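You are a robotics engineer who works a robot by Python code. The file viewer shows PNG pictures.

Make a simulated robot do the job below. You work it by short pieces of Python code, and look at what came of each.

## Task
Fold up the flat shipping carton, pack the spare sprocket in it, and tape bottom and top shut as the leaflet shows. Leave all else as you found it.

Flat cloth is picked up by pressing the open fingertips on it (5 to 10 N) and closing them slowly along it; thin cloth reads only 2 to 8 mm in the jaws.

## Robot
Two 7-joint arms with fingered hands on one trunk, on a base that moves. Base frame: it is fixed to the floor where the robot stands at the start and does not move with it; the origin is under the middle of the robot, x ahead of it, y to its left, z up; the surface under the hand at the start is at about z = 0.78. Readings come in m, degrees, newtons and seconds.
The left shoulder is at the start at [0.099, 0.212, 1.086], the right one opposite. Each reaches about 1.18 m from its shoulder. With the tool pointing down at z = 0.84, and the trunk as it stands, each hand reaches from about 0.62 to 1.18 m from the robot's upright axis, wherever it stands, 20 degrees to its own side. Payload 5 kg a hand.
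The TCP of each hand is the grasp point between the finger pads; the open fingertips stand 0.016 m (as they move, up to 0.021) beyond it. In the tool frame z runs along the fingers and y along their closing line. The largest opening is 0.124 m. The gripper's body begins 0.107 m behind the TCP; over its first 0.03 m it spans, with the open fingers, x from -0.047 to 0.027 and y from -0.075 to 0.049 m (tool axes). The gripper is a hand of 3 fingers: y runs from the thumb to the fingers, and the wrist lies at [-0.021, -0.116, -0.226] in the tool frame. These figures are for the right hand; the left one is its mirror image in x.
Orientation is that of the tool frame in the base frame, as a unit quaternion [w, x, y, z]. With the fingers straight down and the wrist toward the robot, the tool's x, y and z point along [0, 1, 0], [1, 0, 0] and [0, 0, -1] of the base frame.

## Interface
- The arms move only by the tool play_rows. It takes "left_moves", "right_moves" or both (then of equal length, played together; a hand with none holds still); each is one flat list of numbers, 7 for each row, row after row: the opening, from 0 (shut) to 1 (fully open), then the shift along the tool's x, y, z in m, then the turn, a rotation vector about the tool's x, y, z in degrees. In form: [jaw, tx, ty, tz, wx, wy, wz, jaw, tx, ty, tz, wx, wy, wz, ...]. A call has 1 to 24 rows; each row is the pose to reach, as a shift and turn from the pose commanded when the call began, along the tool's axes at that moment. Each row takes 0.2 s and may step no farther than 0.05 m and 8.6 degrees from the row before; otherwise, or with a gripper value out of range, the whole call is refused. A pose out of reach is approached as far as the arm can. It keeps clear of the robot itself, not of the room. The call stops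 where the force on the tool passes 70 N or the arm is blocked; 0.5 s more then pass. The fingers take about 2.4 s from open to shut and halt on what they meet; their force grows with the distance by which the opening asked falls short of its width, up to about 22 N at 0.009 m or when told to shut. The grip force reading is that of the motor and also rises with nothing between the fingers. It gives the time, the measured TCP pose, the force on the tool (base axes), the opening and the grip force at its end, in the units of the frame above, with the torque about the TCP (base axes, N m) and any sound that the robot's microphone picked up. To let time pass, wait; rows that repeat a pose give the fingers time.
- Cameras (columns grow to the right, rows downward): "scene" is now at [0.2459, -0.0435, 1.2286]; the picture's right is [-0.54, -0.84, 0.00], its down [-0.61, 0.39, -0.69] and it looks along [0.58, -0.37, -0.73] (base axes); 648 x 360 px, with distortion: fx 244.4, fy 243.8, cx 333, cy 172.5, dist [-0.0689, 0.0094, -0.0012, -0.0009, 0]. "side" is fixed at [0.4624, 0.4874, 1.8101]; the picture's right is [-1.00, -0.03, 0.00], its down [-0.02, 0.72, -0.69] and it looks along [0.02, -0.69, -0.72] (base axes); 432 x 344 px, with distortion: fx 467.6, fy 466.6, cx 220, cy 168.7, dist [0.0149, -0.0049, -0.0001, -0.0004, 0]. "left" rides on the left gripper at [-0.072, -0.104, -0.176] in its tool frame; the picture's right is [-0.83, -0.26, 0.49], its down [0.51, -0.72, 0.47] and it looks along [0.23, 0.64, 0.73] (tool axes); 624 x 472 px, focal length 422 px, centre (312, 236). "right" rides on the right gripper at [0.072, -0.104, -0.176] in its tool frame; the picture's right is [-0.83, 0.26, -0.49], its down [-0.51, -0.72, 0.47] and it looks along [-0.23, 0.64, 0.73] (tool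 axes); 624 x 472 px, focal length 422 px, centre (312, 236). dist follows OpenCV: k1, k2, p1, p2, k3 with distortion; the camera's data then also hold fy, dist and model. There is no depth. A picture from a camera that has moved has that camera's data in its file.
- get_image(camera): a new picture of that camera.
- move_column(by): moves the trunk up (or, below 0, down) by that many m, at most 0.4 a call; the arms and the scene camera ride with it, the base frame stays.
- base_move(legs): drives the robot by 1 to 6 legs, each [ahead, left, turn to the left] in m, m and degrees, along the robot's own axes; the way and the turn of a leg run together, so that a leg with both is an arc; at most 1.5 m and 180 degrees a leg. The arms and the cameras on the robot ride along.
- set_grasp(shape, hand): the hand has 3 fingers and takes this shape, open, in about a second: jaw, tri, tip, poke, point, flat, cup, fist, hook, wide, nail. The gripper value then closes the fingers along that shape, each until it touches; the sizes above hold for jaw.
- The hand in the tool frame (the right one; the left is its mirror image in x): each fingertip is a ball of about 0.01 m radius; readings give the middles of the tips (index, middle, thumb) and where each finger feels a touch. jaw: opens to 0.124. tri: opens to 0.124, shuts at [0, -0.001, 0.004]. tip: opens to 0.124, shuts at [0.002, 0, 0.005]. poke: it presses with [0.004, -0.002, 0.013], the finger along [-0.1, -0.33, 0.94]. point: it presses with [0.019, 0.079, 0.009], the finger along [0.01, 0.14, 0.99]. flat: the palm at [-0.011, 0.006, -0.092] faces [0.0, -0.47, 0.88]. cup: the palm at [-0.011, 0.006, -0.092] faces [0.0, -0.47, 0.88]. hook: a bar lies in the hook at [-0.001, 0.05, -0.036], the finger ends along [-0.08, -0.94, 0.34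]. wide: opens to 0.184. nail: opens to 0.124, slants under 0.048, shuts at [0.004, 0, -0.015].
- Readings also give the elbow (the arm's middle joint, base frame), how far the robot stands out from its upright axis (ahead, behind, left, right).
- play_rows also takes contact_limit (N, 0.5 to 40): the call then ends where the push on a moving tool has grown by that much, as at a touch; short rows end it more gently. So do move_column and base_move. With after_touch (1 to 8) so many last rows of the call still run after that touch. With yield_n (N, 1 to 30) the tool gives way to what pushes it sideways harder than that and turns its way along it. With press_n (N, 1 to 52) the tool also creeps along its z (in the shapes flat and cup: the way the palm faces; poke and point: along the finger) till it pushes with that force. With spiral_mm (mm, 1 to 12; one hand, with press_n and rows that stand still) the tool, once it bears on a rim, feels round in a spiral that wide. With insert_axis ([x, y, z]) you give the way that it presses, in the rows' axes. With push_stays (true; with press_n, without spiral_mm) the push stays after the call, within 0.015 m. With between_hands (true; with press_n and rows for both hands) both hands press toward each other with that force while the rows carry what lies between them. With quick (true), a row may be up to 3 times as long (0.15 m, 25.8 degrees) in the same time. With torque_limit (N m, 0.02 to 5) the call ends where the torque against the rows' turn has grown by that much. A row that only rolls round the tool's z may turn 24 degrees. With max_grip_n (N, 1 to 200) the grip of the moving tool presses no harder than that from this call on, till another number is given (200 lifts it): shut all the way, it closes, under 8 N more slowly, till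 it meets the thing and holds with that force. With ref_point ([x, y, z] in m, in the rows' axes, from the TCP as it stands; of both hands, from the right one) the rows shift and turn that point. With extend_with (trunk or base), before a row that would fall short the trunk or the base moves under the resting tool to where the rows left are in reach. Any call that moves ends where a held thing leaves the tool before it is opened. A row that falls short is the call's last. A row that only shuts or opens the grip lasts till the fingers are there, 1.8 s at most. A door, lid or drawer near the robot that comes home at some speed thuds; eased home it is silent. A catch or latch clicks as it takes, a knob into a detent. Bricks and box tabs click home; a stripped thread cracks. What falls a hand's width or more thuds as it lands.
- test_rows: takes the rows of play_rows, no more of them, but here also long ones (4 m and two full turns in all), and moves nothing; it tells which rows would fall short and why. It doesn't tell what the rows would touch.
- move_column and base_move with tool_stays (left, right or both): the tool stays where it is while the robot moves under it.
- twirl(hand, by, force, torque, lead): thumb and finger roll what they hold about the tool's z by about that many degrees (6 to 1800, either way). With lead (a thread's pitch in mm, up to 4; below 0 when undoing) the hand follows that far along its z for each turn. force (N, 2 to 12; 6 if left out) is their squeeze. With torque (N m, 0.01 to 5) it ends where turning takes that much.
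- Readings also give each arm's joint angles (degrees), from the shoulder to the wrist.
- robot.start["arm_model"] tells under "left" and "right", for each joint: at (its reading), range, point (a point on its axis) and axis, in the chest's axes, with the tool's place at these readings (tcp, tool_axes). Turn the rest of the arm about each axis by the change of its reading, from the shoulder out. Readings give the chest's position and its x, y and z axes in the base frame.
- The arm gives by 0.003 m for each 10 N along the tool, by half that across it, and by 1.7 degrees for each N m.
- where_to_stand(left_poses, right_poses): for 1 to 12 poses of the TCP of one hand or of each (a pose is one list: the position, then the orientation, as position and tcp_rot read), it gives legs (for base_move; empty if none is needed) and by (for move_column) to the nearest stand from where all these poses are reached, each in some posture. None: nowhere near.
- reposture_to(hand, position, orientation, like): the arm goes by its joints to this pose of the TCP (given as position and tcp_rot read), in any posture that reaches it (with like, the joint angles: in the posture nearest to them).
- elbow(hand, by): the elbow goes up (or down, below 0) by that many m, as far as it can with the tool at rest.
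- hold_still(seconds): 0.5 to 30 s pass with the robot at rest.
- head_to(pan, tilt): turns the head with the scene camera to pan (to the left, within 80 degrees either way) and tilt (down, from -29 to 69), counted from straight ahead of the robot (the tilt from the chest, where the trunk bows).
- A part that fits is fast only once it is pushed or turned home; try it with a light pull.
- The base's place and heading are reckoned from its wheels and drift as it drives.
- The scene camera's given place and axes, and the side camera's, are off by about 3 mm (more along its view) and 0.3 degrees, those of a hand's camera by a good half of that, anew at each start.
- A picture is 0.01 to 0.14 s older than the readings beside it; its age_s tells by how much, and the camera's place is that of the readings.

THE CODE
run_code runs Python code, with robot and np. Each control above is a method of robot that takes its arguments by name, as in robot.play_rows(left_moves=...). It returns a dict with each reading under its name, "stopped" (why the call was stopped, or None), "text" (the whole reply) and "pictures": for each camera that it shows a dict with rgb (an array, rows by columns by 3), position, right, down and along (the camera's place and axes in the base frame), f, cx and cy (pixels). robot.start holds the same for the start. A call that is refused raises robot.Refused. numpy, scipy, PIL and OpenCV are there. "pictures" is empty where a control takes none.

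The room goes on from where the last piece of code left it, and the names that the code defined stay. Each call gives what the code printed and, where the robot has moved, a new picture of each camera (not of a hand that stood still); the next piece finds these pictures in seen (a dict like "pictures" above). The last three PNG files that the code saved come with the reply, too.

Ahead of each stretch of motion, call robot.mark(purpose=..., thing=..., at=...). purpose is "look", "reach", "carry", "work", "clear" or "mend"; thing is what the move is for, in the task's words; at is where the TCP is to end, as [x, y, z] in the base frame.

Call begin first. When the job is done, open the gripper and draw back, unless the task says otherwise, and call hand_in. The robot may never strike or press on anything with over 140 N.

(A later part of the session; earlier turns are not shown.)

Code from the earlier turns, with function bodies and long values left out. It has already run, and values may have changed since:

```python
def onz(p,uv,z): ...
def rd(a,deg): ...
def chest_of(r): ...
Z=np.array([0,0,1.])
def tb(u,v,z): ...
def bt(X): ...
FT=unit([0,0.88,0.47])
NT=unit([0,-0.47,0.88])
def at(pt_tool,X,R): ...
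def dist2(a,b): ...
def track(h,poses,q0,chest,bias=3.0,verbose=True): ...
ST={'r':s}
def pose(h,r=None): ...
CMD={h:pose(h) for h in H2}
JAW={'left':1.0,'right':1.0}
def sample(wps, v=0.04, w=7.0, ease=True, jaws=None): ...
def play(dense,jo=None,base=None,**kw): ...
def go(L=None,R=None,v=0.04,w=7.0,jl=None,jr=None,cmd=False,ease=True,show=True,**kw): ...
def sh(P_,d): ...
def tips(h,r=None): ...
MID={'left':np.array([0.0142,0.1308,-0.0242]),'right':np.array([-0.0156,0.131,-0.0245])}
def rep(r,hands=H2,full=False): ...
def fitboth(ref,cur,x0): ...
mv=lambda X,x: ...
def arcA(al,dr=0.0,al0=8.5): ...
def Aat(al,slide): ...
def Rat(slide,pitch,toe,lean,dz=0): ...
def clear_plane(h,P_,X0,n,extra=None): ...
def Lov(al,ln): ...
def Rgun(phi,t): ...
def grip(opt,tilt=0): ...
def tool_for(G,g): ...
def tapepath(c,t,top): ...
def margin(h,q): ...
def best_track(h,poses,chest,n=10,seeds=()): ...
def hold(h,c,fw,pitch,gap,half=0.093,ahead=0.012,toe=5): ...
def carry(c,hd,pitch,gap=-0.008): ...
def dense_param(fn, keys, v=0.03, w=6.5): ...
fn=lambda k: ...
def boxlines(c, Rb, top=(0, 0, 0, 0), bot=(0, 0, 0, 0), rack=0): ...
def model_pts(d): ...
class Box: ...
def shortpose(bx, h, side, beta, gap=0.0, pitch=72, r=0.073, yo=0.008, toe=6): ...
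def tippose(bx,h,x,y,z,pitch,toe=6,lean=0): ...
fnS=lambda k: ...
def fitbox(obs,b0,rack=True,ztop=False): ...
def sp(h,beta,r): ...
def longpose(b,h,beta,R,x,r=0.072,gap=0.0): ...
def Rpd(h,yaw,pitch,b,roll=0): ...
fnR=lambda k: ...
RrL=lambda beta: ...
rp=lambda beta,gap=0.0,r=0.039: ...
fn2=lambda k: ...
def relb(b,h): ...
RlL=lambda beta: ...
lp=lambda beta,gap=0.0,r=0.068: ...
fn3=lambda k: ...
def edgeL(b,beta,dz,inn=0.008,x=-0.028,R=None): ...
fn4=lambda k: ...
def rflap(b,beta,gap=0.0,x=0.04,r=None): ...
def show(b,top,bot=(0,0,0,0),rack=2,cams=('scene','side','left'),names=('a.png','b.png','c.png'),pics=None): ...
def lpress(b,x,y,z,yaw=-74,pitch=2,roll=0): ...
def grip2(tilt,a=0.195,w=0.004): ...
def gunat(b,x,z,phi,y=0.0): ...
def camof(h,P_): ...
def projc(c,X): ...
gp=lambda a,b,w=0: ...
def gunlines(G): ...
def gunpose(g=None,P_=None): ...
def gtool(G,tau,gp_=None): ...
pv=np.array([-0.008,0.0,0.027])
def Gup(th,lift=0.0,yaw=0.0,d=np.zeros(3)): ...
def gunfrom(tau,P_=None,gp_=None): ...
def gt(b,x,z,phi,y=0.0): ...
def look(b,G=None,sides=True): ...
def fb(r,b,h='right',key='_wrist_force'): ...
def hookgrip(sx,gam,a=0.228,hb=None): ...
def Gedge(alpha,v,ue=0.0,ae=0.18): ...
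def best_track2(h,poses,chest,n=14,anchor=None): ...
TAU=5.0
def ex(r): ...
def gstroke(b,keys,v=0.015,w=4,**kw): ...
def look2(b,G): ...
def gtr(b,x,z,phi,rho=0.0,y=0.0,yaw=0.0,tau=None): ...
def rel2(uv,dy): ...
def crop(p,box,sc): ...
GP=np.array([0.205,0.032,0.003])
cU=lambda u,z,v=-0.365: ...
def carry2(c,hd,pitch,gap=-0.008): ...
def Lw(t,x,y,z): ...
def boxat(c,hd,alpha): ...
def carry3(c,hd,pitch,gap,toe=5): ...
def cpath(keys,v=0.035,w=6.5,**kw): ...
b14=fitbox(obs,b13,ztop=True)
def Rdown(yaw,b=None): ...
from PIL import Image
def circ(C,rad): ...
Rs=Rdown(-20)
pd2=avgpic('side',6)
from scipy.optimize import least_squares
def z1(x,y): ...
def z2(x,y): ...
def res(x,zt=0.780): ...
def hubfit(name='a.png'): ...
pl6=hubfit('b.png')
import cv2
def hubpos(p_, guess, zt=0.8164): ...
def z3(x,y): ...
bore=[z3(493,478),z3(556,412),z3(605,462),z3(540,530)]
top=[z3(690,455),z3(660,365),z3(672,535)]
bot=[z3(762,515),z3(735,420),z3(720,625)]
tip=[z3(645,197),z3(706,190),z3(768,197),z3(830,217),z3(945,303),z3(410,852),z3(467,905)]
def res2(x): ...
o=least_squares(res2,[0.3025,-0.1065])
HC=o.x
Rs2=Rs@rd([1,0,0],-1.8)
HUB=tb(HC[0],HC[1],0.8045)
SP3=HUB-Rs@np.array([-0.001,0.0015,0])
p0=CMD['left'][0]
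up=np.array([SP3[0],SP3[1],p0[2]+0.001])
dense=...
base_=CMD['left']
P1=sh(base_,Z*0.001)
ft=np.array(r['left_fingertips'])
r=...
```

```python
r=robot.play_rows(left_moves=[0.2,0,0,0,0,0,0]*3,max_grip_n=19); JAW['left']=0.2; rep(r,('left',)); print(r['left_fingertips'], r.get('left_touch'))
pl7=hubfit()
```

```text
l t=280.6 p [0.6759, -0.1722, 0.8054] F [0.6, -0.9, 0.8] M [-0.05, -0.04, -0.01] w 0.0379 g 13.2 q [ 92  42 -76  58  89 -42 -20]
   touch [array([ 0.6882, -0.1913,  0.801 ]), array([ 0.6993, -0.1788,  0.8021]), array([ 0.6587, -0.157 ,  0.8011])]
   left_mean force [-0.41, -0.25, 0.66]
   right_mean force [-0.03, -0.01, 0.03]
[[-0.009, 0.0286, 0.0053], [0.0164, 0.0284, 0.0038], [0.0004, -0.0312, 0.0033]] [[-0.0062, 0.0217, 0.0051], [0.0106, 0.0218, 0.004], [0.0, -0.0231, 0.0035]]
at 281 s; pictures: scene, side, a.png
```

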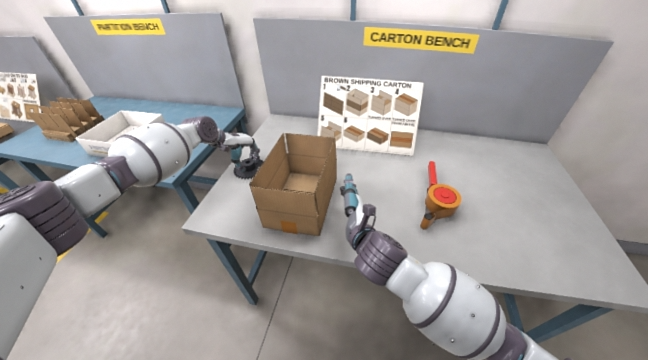

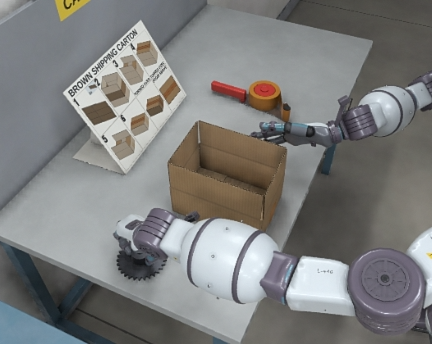

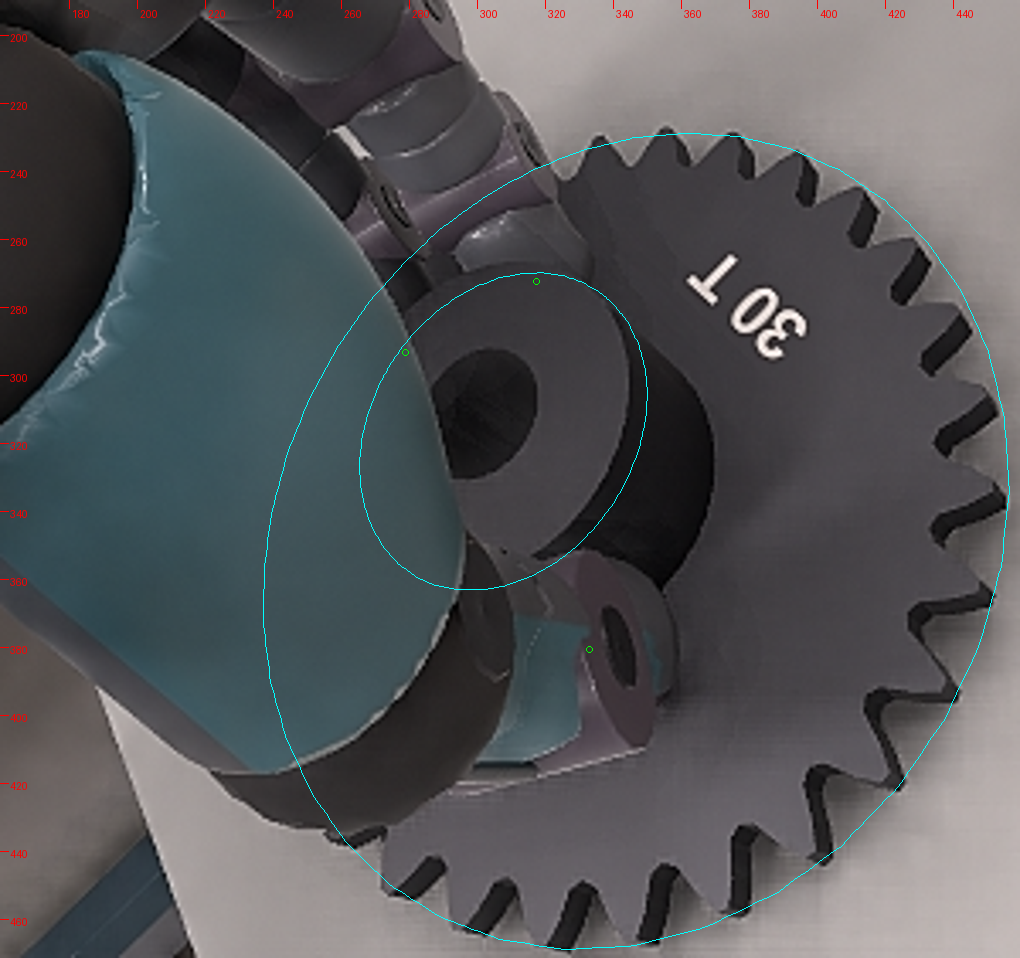

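```python
robot.mark(purpose='carry',thing='spare sprocket',at=[float(x) for x in b14.P(0.025,0.008,-0.070)])
base_=CMD['left']
r=play({'left':[sh(base_,Z*z_) for z_ in (0.002,0.004,0.006,0.008,0.008,0.008,0.008,0.008)]},None,{'left':base_}); rep(r,('left',)); print(r['left_fingertips'], r.get('left_touch'))
pl8=hubfit()
Image.fromarray(np.clip(np.abs(pl8['rgb'].astype(float)-pl7['rgb'].astype(float))*4,0,255).astype(np.uint8)[190:472,160:460]).resize((900,846)).save('b.png')
```

```text
l t=282.7 p [0.6768, -0.1719, 0.8093] F [1.1, 0.1, -9.2] M [-0.02, 0.04, 0.0] w 0.0362 g 18.7 q [ 92  42 -76  59  89 -42 -20]
   touch [array([ 0.6909, -0.1917,  0.8053]), array([ 0.7002, -0.1788,  0.8062]), array([ 0.6601, -0.1568,  0.806 ])]
   left_mean force [0.31, -0.12, -9.27]
   right_mean force [-0.03, -0.07, -0.13]
[[-0.009, 0.0286, 0.0053], [0.0151, 0.0275, 0.0046], [0.0001, -0.0301, 0.0043]] [[-0.0055, 0.0235, 0.0048], [0.0103, 0.022, 0.0038], [0.0002, -0.0226, 0.0026]]
at 283 s; pictures: scene, left, side, a.png, b.png
```

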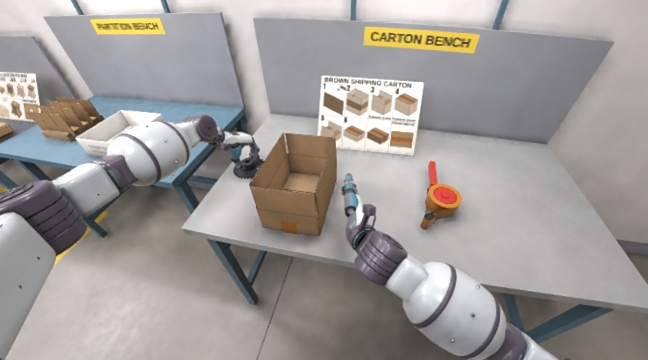

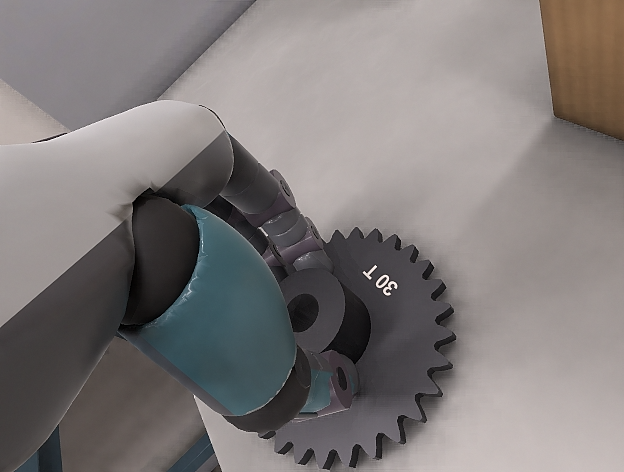

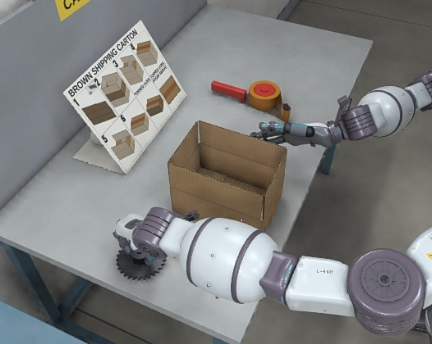

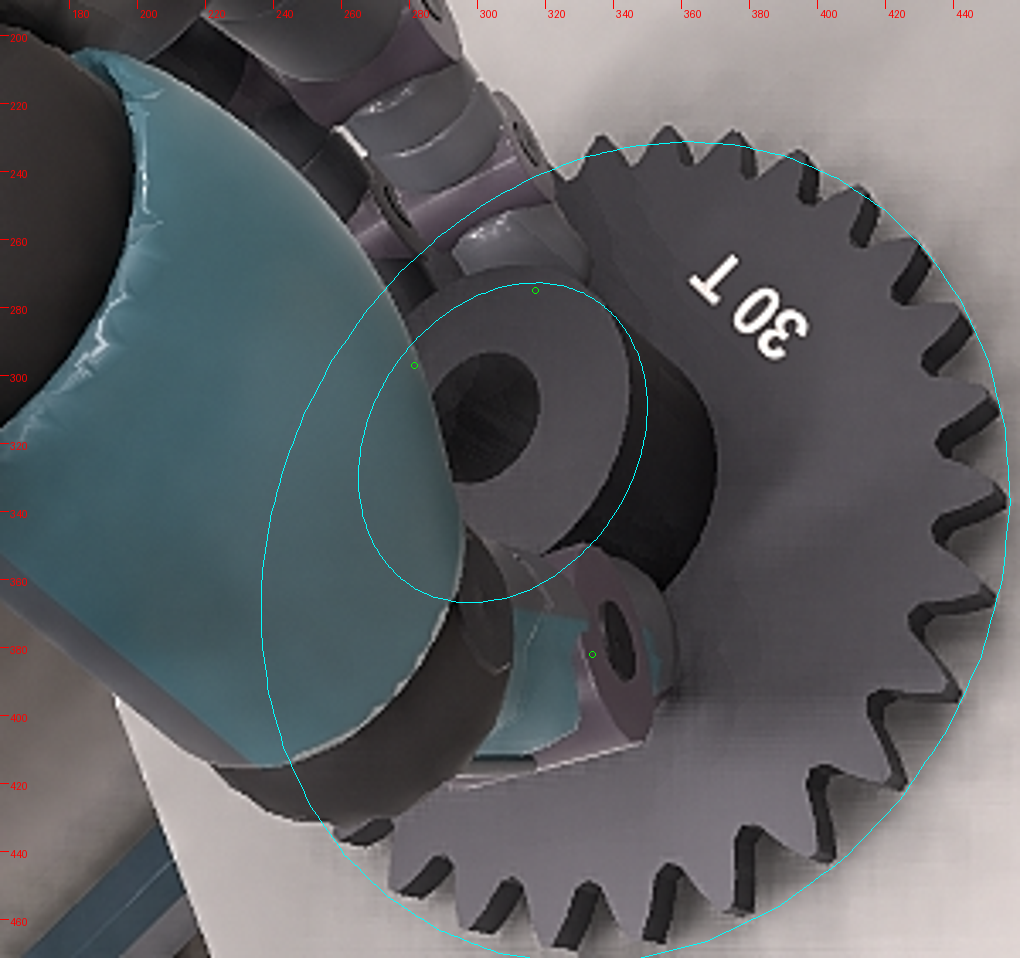

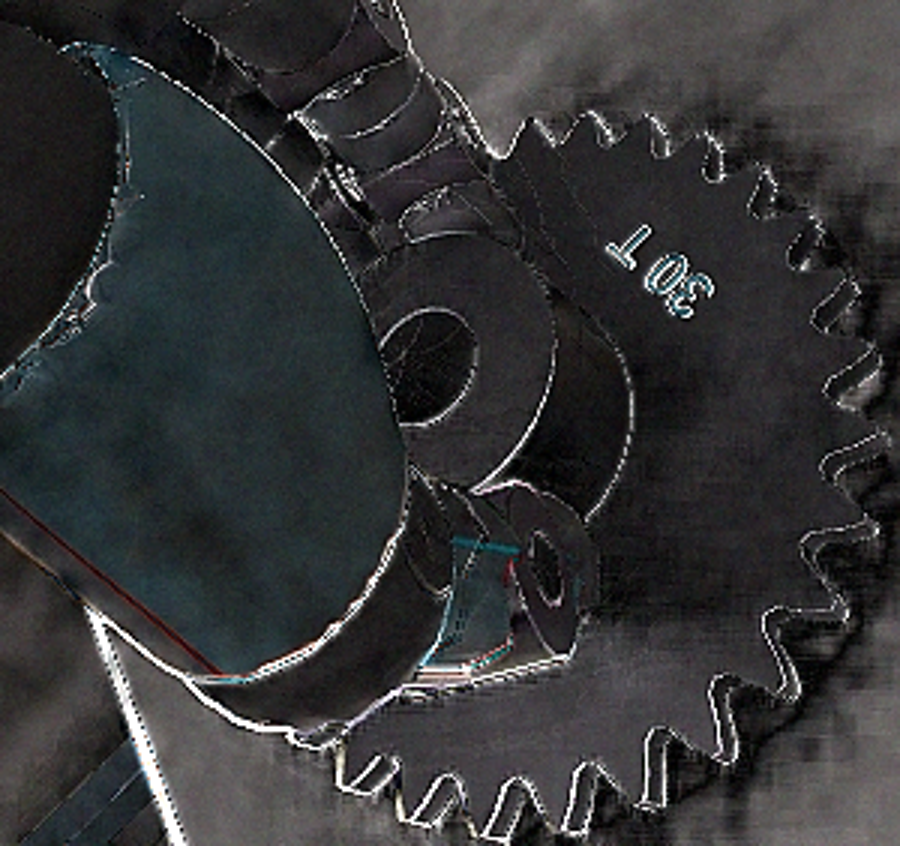

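```python
base_=CMD['left']
r=play({'left':[sh(base_,Z*z_) for z_ in (0.002,0.006,0.012,0.018,0.024,0.028,0.030)]},None,{'left':base_}); rep(r,('left',)); print(r['left_fingertips'], r.get('left_touch'))
pl9=hubfit()
def flow(pa,pb):
    out=[]
    for (x0,y0,x1,y1) in ((358,260,402,302),(285,285,325,335),(390,370,450,440)):
        a=cv2.cvtColor(np.clip(pa['rgb'],0,255).astype(np.uint8),cv2.COLOR_RGB2GRAY)[y0:y1,x0:x1].astype(np.float32); b_=cv2.cvtColor(np.clip(pb['rgb'],0,255).astype(np.uint8),cv2.COLOR_RGB2GRAY)[y0:y1,x0:x1].astype(np.float32)
        M=np.eye(2,3,dtype=np.float32)
        try: cc,M=cv2.findTransformECC(a,b_,M,cv2.MOTION_TRANSLATION,(3,100,1e-5),None,3); out.append(np.round(M[:,2],2).tolist())
        except Exception as e: out.append(None)
    return out
print(flow(pl7,pl8),flow(pl8,pl9))
```

```text
l t=285.5 p [0.6769, -0.1714, 0.8434] F [0.7, 0.7, -9.4] M [0.02, 0.0, -0.01] w 0.0366 g 19.1 q [ 94  43 -76  61  88 -44 -18]
   touch [array([ 0.6905, -0.1911,  0.8391]), array([ 0.6997, -0.1774,  0.8403]), array([ 0.6595, -0.1563,  0.8391])]
[[-0.009, 0.0286, 0.0053], [0.0151, 0.0275, 0.0046], [0.0001, -0.0301, 0.0043]] [[-0.0057, 0.0231, 0.005], [0.0106, 0.021, 0.0037], [-0.0002, -0.0231, 0.0036]]
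[[0.5, 0.05000000074505806], [0.46000000834465027, 1.2699999809265137], [1.0299999713897705, 0.6100000143051147]] [[0.019999999552965164, -0.11999999731779099], [-0.27000001072883606, 0.1599999964237213], [-0.33000001311302185, -0.44999998807907104]]
at 285 s; pictures: scene, left, side, a.png
```

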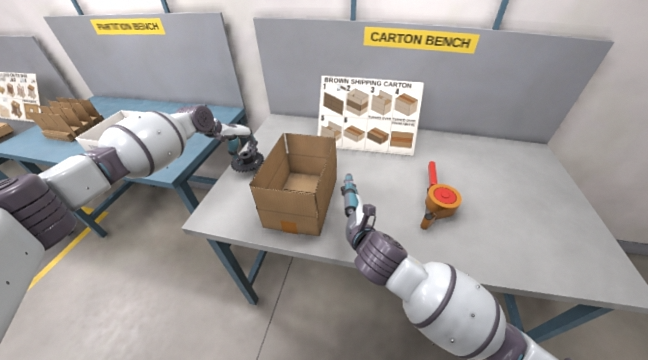

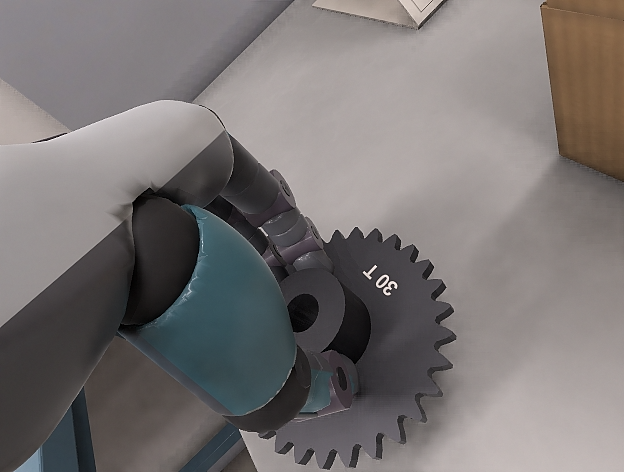

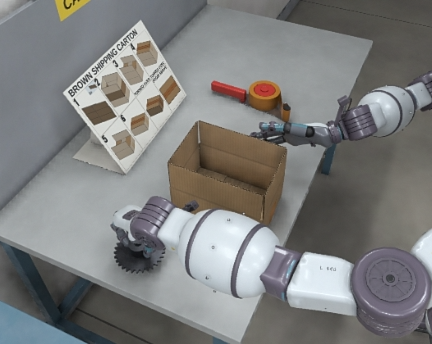

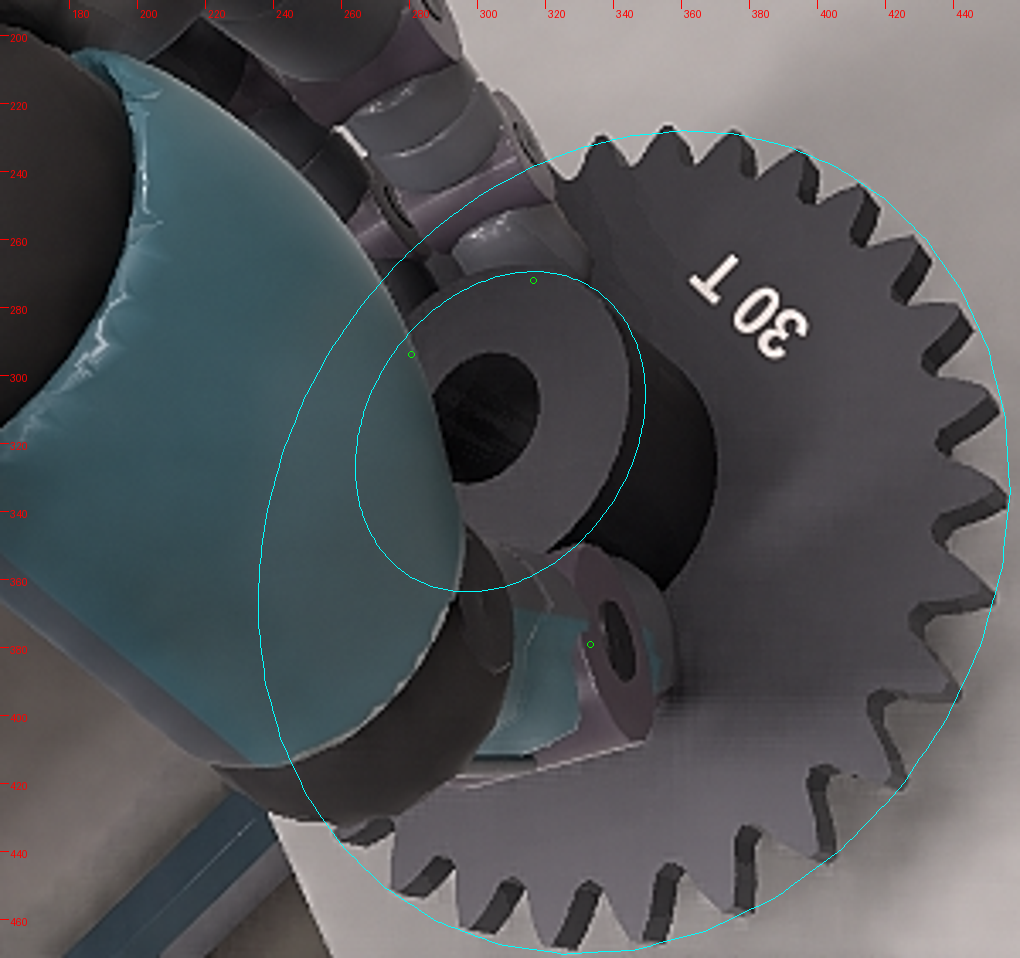

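```python
def Rsp(yaw): return Rdown(yaw,b14)@rd([1,0,0],-1.8)
c0=b14.inv(CMD['left'][0]); print(c0)
yaw0=-20-(b14.hd+21.4)
def fn_(k): return {'left':(b14.P(k[0],k[1],k[2]),Rsp(k[3]))}
print(dist2(fn_([*c0,yaw0])['left'],CMD['left']))
keys=[[*c0,yaw0],[0.118,0.252,0.04,yaw0+1],[0.108,0.222,0.112,yaw0+4],[0.09,0.175,0.140,yaw0+7],[0.05,0.075,0.145,-4],[0.03,0.025,0.137,-1],[0.025,0.012,0.115,0]]
d=dense_param(fn_,keys,v=0.023,w=3)
Pp=np.array([CMD['left'][0]]+[x[0] for x in d['left']]); vel=np.diff(Pp,axis=0)/0.2; acc=np.diff(np.r_[[[0,0,0]],vel,[[0,0,0]]],axis=0)/0.2
print(len(Pp)-1,np.round(np.linalg.norm(acc,axis=1),2))
r=play(d,None,{'left':CMD['left']}); rep(r); print(r['left_fingertips'])
pl10=hubfit(); print(flow(pl9,pl10))
o_=show(b14,(0,0,0,0),None,rack=-1.5,cams=('left','scene'),names=('b.png','c.png'))
```

```text
[ 0.121   0.2585 -0.0382]
(np.float64(2.7755575615628914e-17), np.float64(0.007739944619126671))
19 [0.29 0.28 0.03 0.02 0.06 0.09 0.09 0.13 0.16 0.15 0.14 0.03 0.02 0.01 0.01 0.06 0.08 0.27 0.24 0.32]
l t=289.8 p [0.4895, -0.3593, 0.9975] F [-0.8, -0.5, -10.4] M [-0.03, 0.02, -0.01] w 0.0365 g 18.7 q [105  45 -82 105  53 -67  53]
   touch [array([ 0.508 , -0.374 ,  0.9927]), array([ 0.5136, -0.3576,  0.9931]), array([ 0.4696, -0.3505,  0.9922])]
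r t=289.8 p [0.3378, -0.4027, 0.9239] F [-0.2, 0.6, 1.0] M [0.0, -0.02, -0.01] w 0.119 g 0.0 q [ 41  33 -46 124  -8 -48 146]
[[-0.009, 0.0286, 0.0053], [0.0151, 0.0275, 0.0046], [0.0001, -0.0301, 0.0043]]
[[0.1599999964237213, -0.12999999523162842], [0.17000000178813934, 0.41999998688697815], [0.3799999952316284, -0.5899999737739563]]
at 290 s; pictures: scene, left, side, a.png, b.png, c.png
```

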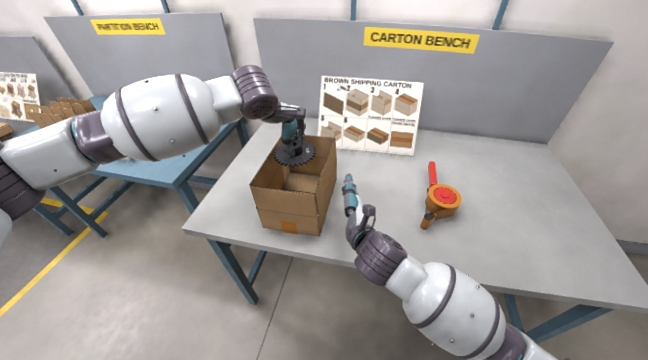

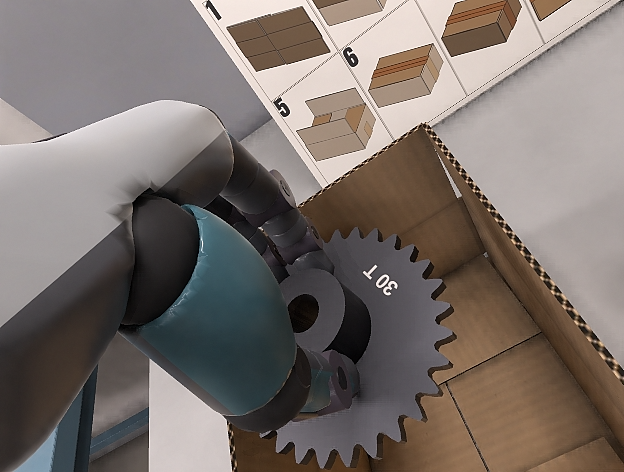

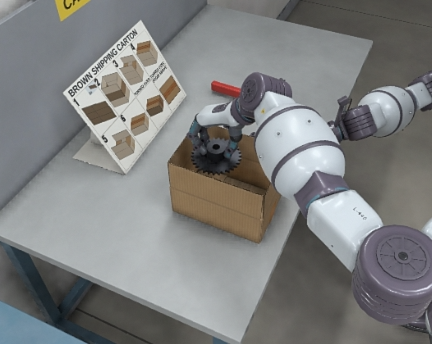

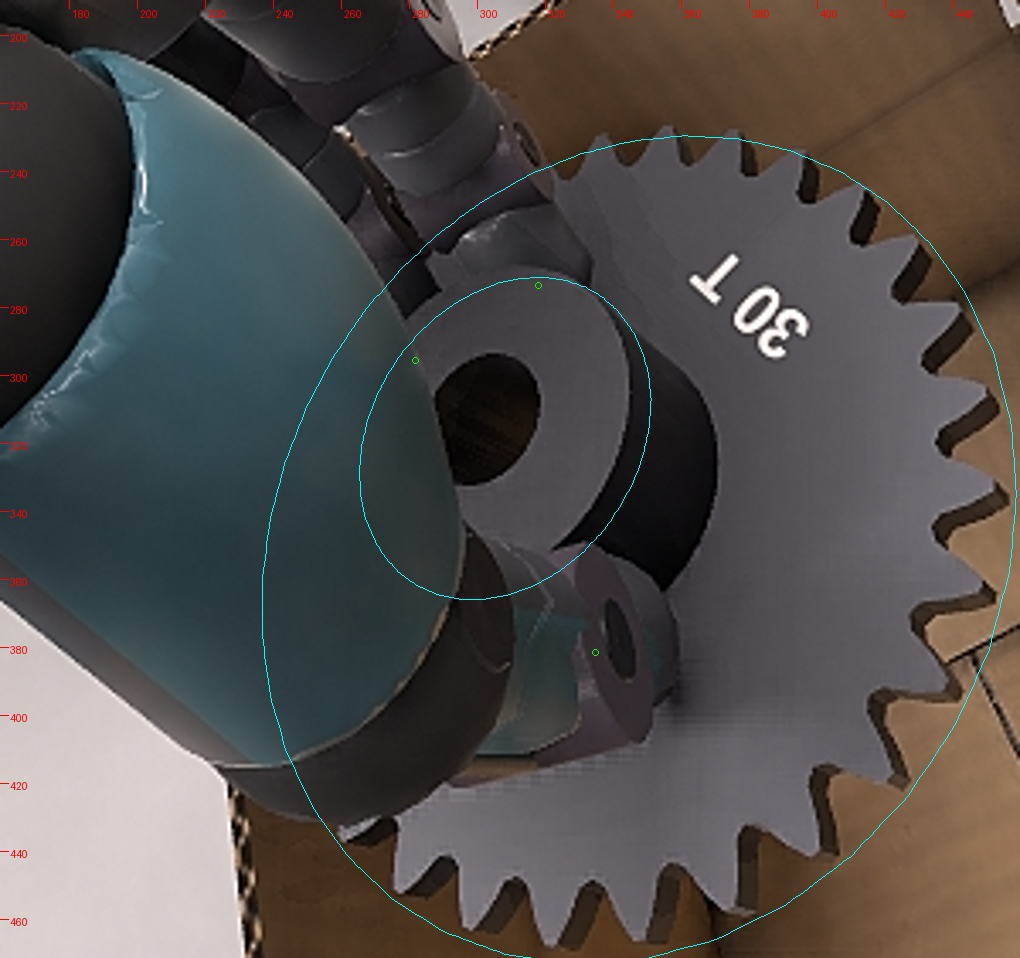

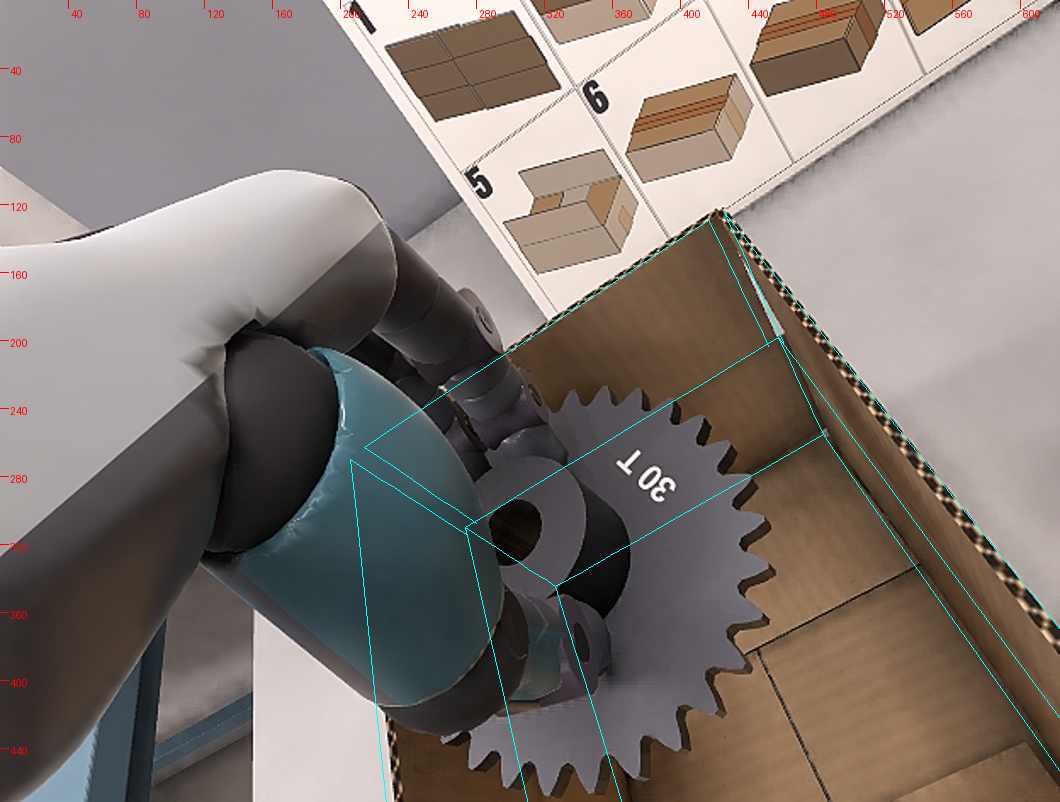

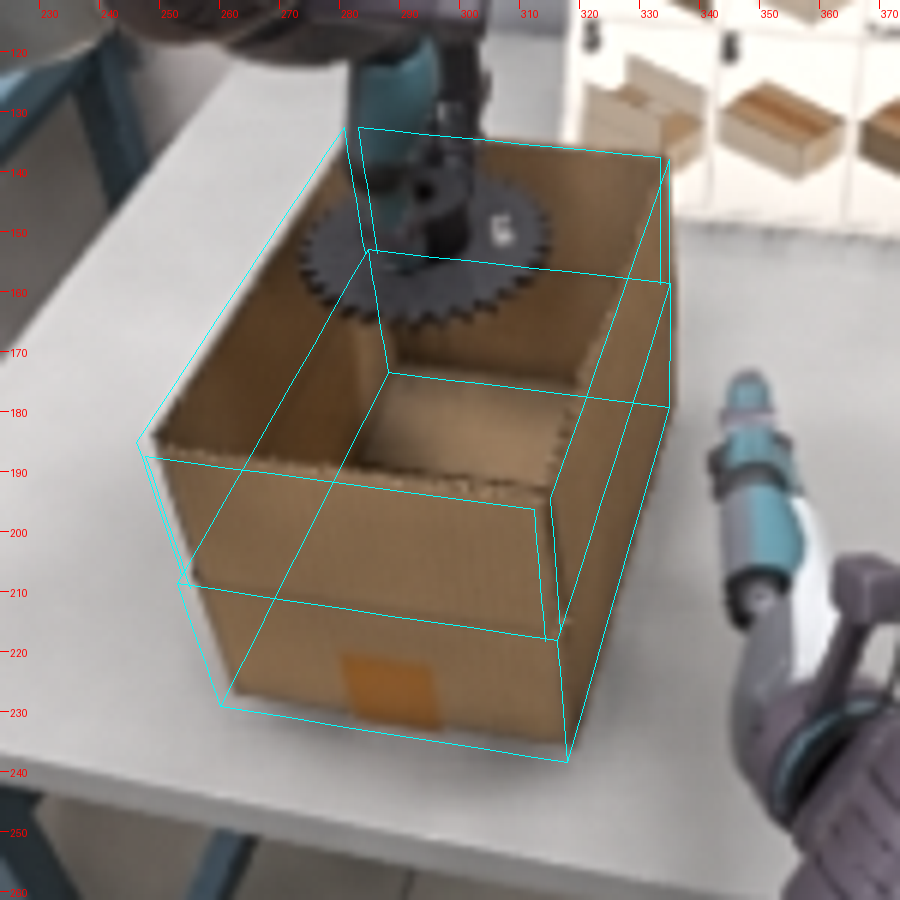

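```python
zt=lambda z_: z_-b14.top
robot.mark(purpose='carry',thing='spare sprocket',at=[float(x) for x in b14.P(0.014,0.008,zt(0.811))])
keys=[[0.025,0.012,0.115,0],[0.022,0.008,0.03,0],[0.016,0.008,zt(0.845),0],[0.014,0.008,zt(0.824),0]]
d=dense_param(fn_,keys,v=0.021,w=3); print(len(d['left']))
r=play(d,None,{'left':CMD['left']}); rep(r,('left',))
if not r['stopped'] and r['left_wrist_force'][2]<-8 and np.linalg.norm(r['left_wrist_force'][:2])<2.5:
    r=play({'left':[fn_([0.014,0.008,zt(z_),0])['left'] for z_ in (0.820,0.816,0.813,0.811,0.811,0.811)]},None,{'left':CMD['left']}); rep(r,('left',))
```

```text
10
l t=292.4 p [0.4781, -0.36, 0.8251] F [-0.5, -0.8, -8.9] M [0.01, 0.01, -0.01] w 0.0364 g 18.6 q [ 94  43 -87 101  39 -57  59]
   touch [array([ 0.4976, -0.3748,  0.8204]), array([ 0.5031, -0.3584,  0.8203]), array([ 0.4582, -0.3511,  0.8203])]
l t=293.7 p [0.4781, -0.3604, 0.8144] F [-0.7, 0.4, -3.4] M [0.05, 0.06, -0.01] w 0.0364 g 19.1 q [ 93  43 -87 100  38 -56  60]
   touch [array([ 0.4971, -0.3748,  0.8098]), array([ 0.5031, -0.3591,  0.8105]), array([ 0.4587, -0.3522,  0.8095])]
   left_mean force [-0.6, 0.3, -4.14]
   right_mean force [-0.26, 0.17, -0.28]
at 294 s; pictures: scene, left, side
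```

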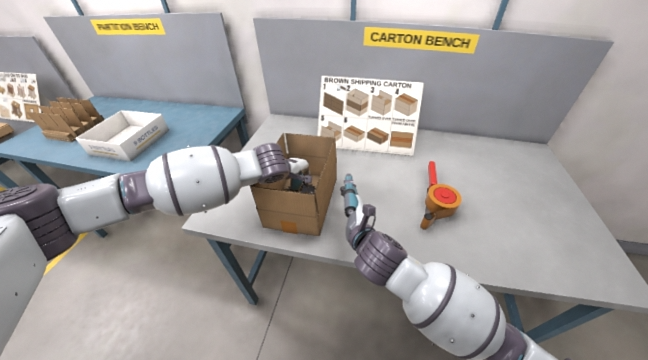

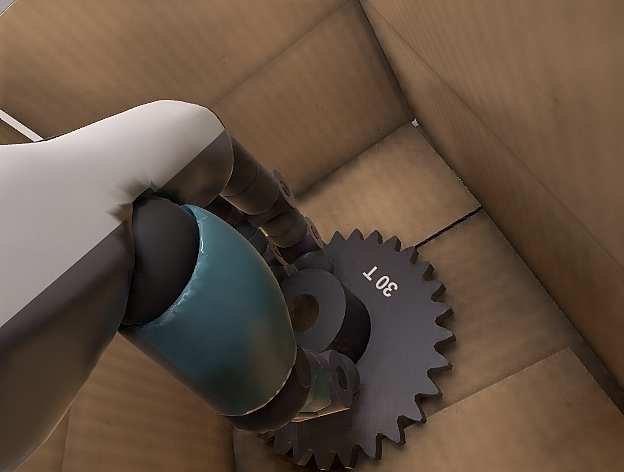

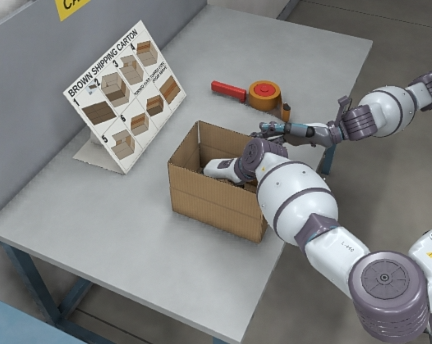

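```python
import linecache
src={k:''.join(v[2]) for k,v in linecache.cache.items() if k.startswith('code') and len(v)==4}
print(TAU,GP,pv)
b=b14
print('right mid now',np.round(b.inv(tips('right')[1]),3), 'f',np.round(np.column_stack([b.x,b.y,Z]).T@CMD['right'][1]@FT,2),'n',np.round(np.column_stack([b.x,b.y,Z]).T@CMD['right'][1]@NT,2))
JO=0.9; FTIP=np.array([0.004,0.0655,0.0045]); RJ=Rdown(0,b)
def farL(b,beta,gap=0.0,r=0.069,y=0.042):
    t=np.radians(beta); d=np.array([-np.sin(t),np.cos(t)]); n=np.array([np.cos(t),np.sin(t)])
    X=np.array([0.131,-0.003])+d*r+n*(0.0015+0.009+0.002*np.sin(t)**2+gap)
    return at(FTIP,b.P(X[0],y,X[1]),Rdown(0,b))
def nearR(b,beta,gap=0.0,r=0.068,y=-0.025,pitch=25,toe=16):
    t=np.radians(beta); d=np.array([np.sin(t),np.cos(t)]); n=np.array([-np.cos(t),np.sin(t)])
    X=np.array([-0.131,-0.003])+d*r+n*(0.0015+0.010+gap)
    return tippose(b,'right',X[0],y,X[1],pitch,toe)
def spheres(h,P_,shape):
    m=-1 if h=='left' else 1
    S=[([0.072,-0.104,-0.176],0.025),([0.035,-0.1,-0.19],0.015),([-0.021,-0.116,-0.226],0.055),([-0.015,-0.07,-0.18],0.035),([-0.008,-0.03,-0.135],0.035),([-0.005,0.02,-0.105],0.033)]
    if shape=='jaw': S+=[([0.009,0.066,0.004],0.011),([-0.016,0.066,0.004],0.011),([0,-0.066,0.003],0.011),([0.009,0.07,-0.05],0.013),([-0.016,0.07,-0.05],0.013),([0.003,-0.066,-0.045],0.016),([0.008,-0.05,-0.09],0.02)]
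    else: S+=[([0.0164,0.118,-0.031],0.011),([-0.0156,0.131,-0.0245],0.011),([0.051,0.069,-0.058],0.012),([0.012,0.075,-0.06],0.013),([-0.016,0.08,-0.055],0.013),([0.048,0.02,-0.085],0.016),([0.035,-0.02,-0.11],0.02)]
    return [(P_[0]+P_[1]@(np.array(c_)*[m,1,1]),r_) for c_,r_ in S]
def gapLR(PL,PR,sl='jaw',sr='flat'):
    A=spheres('left',PL,sl); B=spheres('right',PR,sr)
    return min((round(float(np.linalg.norm(a[0]-b_[0])-a[1]-b_[1]),3),i,j) for i,a in enumerate(A) for j,b_ in enumerate(B))
sched=[(0,0.010,0,0.010),(0,0,0,0),(20,0,30,0),(45,0,70,0),(70,0,88,0),(90,0,90,0)]
for bf,gf,bn,gn in sched: print(bf,bn,gapLR(farL(b,bf,gf),nearR(b,bn,gn)),np.round(b.inv(farL(b,bf,gf)[0]),3))
for be in (0,30,60,90): print('rflap',be,gapLR(farL(b,90),rflap(b,be)))
ch=chest_of(ST['r'])
WR=[tippose(b,'right',-0.09,-0.15,0.065,18,5),tippose(b,'right',-0.165,-0.115,0.068,22,12),tippose(b,'right',-0.170,-0.05,0.068,25,16),nearR(b,0,0.012),nearR(b,45),nearR(b,90),tippose(b,'right',-0.165,-0.05,0.04,28,16),tippose(b,'right',-0.15,-0.13,0.06,35,18),rflap(b,0,0.015),rflap(b,45),rflap(b,90)]
o=track('right',WR,ST['r']['right_joint angles'],ch)
```

```text
5.0 [0.205 0.032 0.003] [-0.008  0.     0.027]
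right mid now [ 0.002 -0.142 -0.012] f [ 0.91  0.17 -0.37] n [-0.16  0.99  0.05]
0 0 (0.155, 0, 8) [0.086 0.038 0.07 ]
0 0 (0.138, 0, 8) [0.076 0.038 0.07 ]
20 30 (0.087, 11, 6) [0.052 0.038 0.07 ]
45 70 (0.051, 8, 6) [0.025 0.038 0.058]
70 88 (0.045, 8, 7) [0.005 0.038 0.037]
90 90 (0.039, 11, 6) [-0.004  0.038  0.014]
rflap 0 (0.098, 0, 5)
rflap 30 (0.075, 9, 7)
rflap 60 (0.048, 9, 7)
rflap 90 (0.034, 6, 7)
r [ 27.  18. -40. 138. -18. -61. 130.] err 0.000 elbow [-0.4  -0.91  0.8 ] wrist [-0.22 -0.58  1.04]
r [ 20.  13. -41. 142. -15. -59. 122.] err 0.019 elbow [-0.47 -0.88  0.79] wrist [-0.27 -0.57  1.04]
r [ 23.   6. -43. 140. -11. -64. 119.] err 0.000 elbow [-0.45 -0.82  0.78] wrist [-0.26 -0.54  1.06]
r [ 24.   3. -43. 137. -11. -63. 117.] err 0.000 elbow [-0.45 -0.79  0.78] wrist [-0.25 -0.51  1.06]
r [ 29.   4. -38. 131.  -4. -61. 116.] err 0.000 elbow [-0.41 -0.79  0.79] wrist [-0.18 -0.52  1.05]
r [ 28.   5. -36. 125.  -2. -53. 115.] err 0.000 elbow [-0.41 -0.8   0.79] wrist [-0.15 -0.52  1.  ]
r [ 19.   3. -39. 138.  -7. -63. 113.] err 0.000 elbow [-0.49 -0.8   0.78] wrist [-0.25 -0.54  1.05]
r [ 23.   7. -25. 142.  15. -71. 111.] err 0.034 elbow [-0.45 -0.83  0.78] wrist [-0.19 -0.62  1.08]
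r [ 54.   9. -17. 118.  37. -89. 124.] err 0.000 elbow [-0.2  -0.81  0.86] wrist [ 0.04 -0.63  1.18]
r [ 53.   6. -20. 113.  40. -81. 122.] err 0.000 elbow [-0.21 -0.79  0.86] wrist [ 0.05 -0.59  1.15]
r [ 49.   7. -20. 109.  47. -71. 115.] err 0.000 elbow [-0.24 -0.8   0.84] wrist [ 0.07 -0.59  1.08]
at 294 s; pictures: none, as the robot has not moved
```

```python
def nearR(b,beta,gap=0.0,r=0.068,y=-0.028,pitch=22,toe=8):
    t=np.radians(beta); d=np.array([np.sin(t),np.cos(t)]); n=np.array([-np.cos(t),np.sin(t)])
    X=np.array([-0.131,-0.003])+d*r+n*(0.0015+0.010+gap)
    return tippose(b,'right',X[0],y,X[1],pitch+4*beta/90,toe)
WR=[tippose(b,'right',-0.075,-0.14,0.01,20,5),tippose(b,'right',-0.148,-0.122,0.04,20,2),tippose(b,'right',-0.166,-0.075,0.06,21,5),nearR(b,0,0.02),nearR(b,0,0.014)]
WR2=[tippose(b,'right',-0.12,-0.035,0.025,22,5),tippose(b,'right',-0.158,-0.07,0.03,20,2),tippose(b,'right',-0.148,-0.122,0.035,22,3),tippose(b,'right',-0.06,-0.135,0.06,38,12),rflap(b,0,0.015)]
o=track('right',WR+[nearR(b,45),nearR(b,90)]+WR2,ST['r']['right_joint angles'],ch)
WL=[fn_([0.016,0.012,0.02,0])['left'],(b.P(0.03,0.022,0.105),RJ),(b.P(0.06,0.034,0.120),RJ),(b.P(0.090,0.038,0.108),RJ),farL(b,0,0.014)]
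dd,jj=sample({'left':[fn_([0.014,0.008,zt(0.8085),0])['left']]+WL,'right':[CMD['right']]+WR},0.035,7)
for PL_,PR_ in zip(dd['left'],dd['right']): print(np.round(b.inv(PL_[0]+PL_[1]@FTIP),3),np.round(b.inv(PR_[0]+PR_[1]@MID['right']),3),gapLR(PL_,PR_))
o=track('left',WL+[farL(b,45),farL(b,90)],ST['r']['left_joint angles'],ch)
```

```text
r [ 29.  22. -44. 132. -20. -57. 138.] err 0.000 elbow [-0.38 -0.93  0.81] wrist [-0.2  -0.57  0.99]
r [ 22.  12. -47. 138. -31. -64. 130.] err 0.000 elbow [-0.46 -0.86  0.79] wrist [-0.27 -0.54  1.02]
r [ 21.   5. -48. 137. -30. -65. 124.] err 0.000 elbow [-0.47 -0.81  0.78] wrist [-0.29 -0.5   1.05]
r [ 23.   0. -49. 134. -27. -65. 122.] err 0.000 elbow [-0.46 -0.77  0.78] wrist [-0.27 -0.47  1.05]
r [ 23.  -0. -47. 134. -26. -64. 120.] err 0.000 elbow [-0.47 -0.76  0.78] wrist [-0.27 -0.47  1.05]
r [ 28.  -1. -41. 129. -17. -64. 119.] err 0.000 elbow [-0.42 -0.76  0.79] wrist [-0.2  -0.48  1.05]
r [ 29.   0. -38. 124. -14. -60. 119.] err 0.000 elbow [-0.41 -0.76  0.79] wrist [-0.17 -0.48  1.02]
r [ 21.  -2. -43. 128. -27. -58. 120.] err 0.000 elbow [-0.48 -0.76  0.78] wrist [-0.24 -0.47  1.02]
r [ 15.  -1. -45. 133. -35. -57. 121.] err 0.000 elbow [-0.53 -0.77  0.79] wrist [-0.28 -0.48  1.01]
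r [ 15.   4. -39. 138. -25. -59. 117.] err 0.000 elbow [-0.53 -0.81  0.79] wrist [-0.27 -0.54  1.03]
r [ 34.   5. -23. 136.  12. -81. 115.] err 0.000 elbow [-0.36 -0.8   0.79] wrist [-0.13 -0.61  1.12]
r [ 53.   7. -15. 118.  36. -90. 122.] err 0.000 elbow [-0.21 -0.8   0.86] wrist [ 0.04 -0.63  1.18]
[ 0.08   0.012 -0.058] [-0.01 -0.15 -0.01] (0.068, 0, 11)
[ 0.08   0.014 -0.024] [-0.04  -0.146 -0.002] (0.077, 0, 11)
[0.081 0.016 0.011] [-0.069 -0.141  0.008] (0.091, 0, 8)
[0.084 0.018 0.047] [-0.101 -0.137  0.018] (0.119, 0, 8)
[0.089 0.023 0.084] [-0.133 -0.131  0.03 ] (0.155, 0, 8)
[0.099 0.028 0.105] [-0.151 -0.114  0.044] (0.164, 8, 6)
[0.121 0.036 0.115] [-0.164 -0.082  0.058] (0.173, 8, 6)
[0.149 0.042 0.11 ] [-0.166 -0.039  0.065] (0.18, 8, 6)
[0.156 0.042 0.087] [-0.159 -0.027  0.065] (0.171, 11, 6)
[0.155 0.042 0.066] [-0.157 -0.028  0.065] (0.167, 11, 6)
l [ 98.  45. -84. 104.  45. -62.  56.] err 0.000 elbow [-0.24 -0.01  1.16] wrist [ 0.07 -0.32  1.12]
l [104.  45. -81. 103.  55. -68.  51.] err 0.000 elbow [-0.23 -0.01  1.19] wrist [ 0.09 -0.31  1.21]
l [105.  43. -79.  97.  57. -67.  46.] err 0.000 elbow [-0.22 -0.02  1.2 ] wrist [ 0.12 -0.3   1.23]
l [104.  40. -79.  92.  57. -66.  44.] err 0.000 elbow [-0.21 -0.03  1.19] wrist [ 0.15 -0.3   1.22]
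l [101.  40. -79.  91.  54. -64.  44.] err 0.000 elbow [-0.21 -0.04  1.17] wrist [ 0.15 -0.3   1.18]
l [ 98.  46. -79. 102.  51. -65.  49.] err 0.000 elbow [-0.25 -0.    1.16] wrist [ 0.08 -0.3   1.17]
l [ 94.  48. -79. 106.  47. -64.  52.] err 0.000 elbow [-0.27  0.    1.14] wrist [ 0.06 -0.29  1.12]
at 294 s; pictures: none, as the robot has not moved
```

```python
Pd=fn_([0.014,0.008,zt(0.8085),0])['left']
r=play({'left':[Pd,Pd,Pd]},{'left':np.array([0.2,0.52,0.52])},{'left':CMD['left']}); rep(r,('left',)); print(r['left_fingertips'],ex(r))
if not r.get('left_touch') or r['left_width']>0.058:
    robot.mark(purpose='reach',thing='top short flaps of the carton',at=[float(x) for x in WL[-1][0]])
    r=go(L=WL,R=WR,jl=[0.75,0.9,0.9,0.9,0.9],v=0.035,cmd=True,max_grip_n=200)
    print(r['left_fingertips'],np.round([b.inv(t) for t in tips('left')],3).tolist(),relb(b,'right'))
    o_=show(b14,(0,0,0,0),None,rack=-1.5,cams=('left','right','scene'),names=('a.png','b.png','c.png'))
```

```text
l t=295.8 p [0.4767, -0.3614, 0.8102] F [-1.1, 0.7, 3.2] M [0.05, 0.19, -0.01] w 0.0674 g 0.1 q [ 92  43 -87 100  38 -56  60]
   touch [None, None, array([ 0.426 , -0.3442,  0.7938])]
   left_mean force [0.23, 0.09, 2.24]
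   right_mean force [-0.04, 0.07, 0.16]
[[-0.0093, 0.0417, 0.0051], [0.0158, 0.0415, 0.005], [0.0003, -0.0477, 0.0033]] []
l t=299.2 p [0.5608, -0.3606, 0.9518] F [0.9, -0.6, -0.5] M [0.04, -0.01, 0.0] w 0.1132 g 0.1 q [104  40 -84  91  56 -61  46]
r t=299.2 p [0.2428, -0.2219, 1.0034] F [0.5, -0.5, -0.1] M [0.02, -0.03, -0.04] w 0.119 g 0.0 q [ 36  10 -58 134 -26 -72 138]
[[-0.0092, 0.0655, 0.0061], [0.016, 0.0661, 0.0051], [0.0007, -0.0667, 0.0037]] [[0.156, 0.03, 0.064], [0.157, 0.055, 0.065], [0.024, 0.04, 0.066]] ('tips', [[-0.156, -0.0293, 0.0988], [-0.1561, -0.0213, 0.0655]], 'touch', [])
at 299 s; pictures: scene, right, left, side, a.png, b.png, c.png
```

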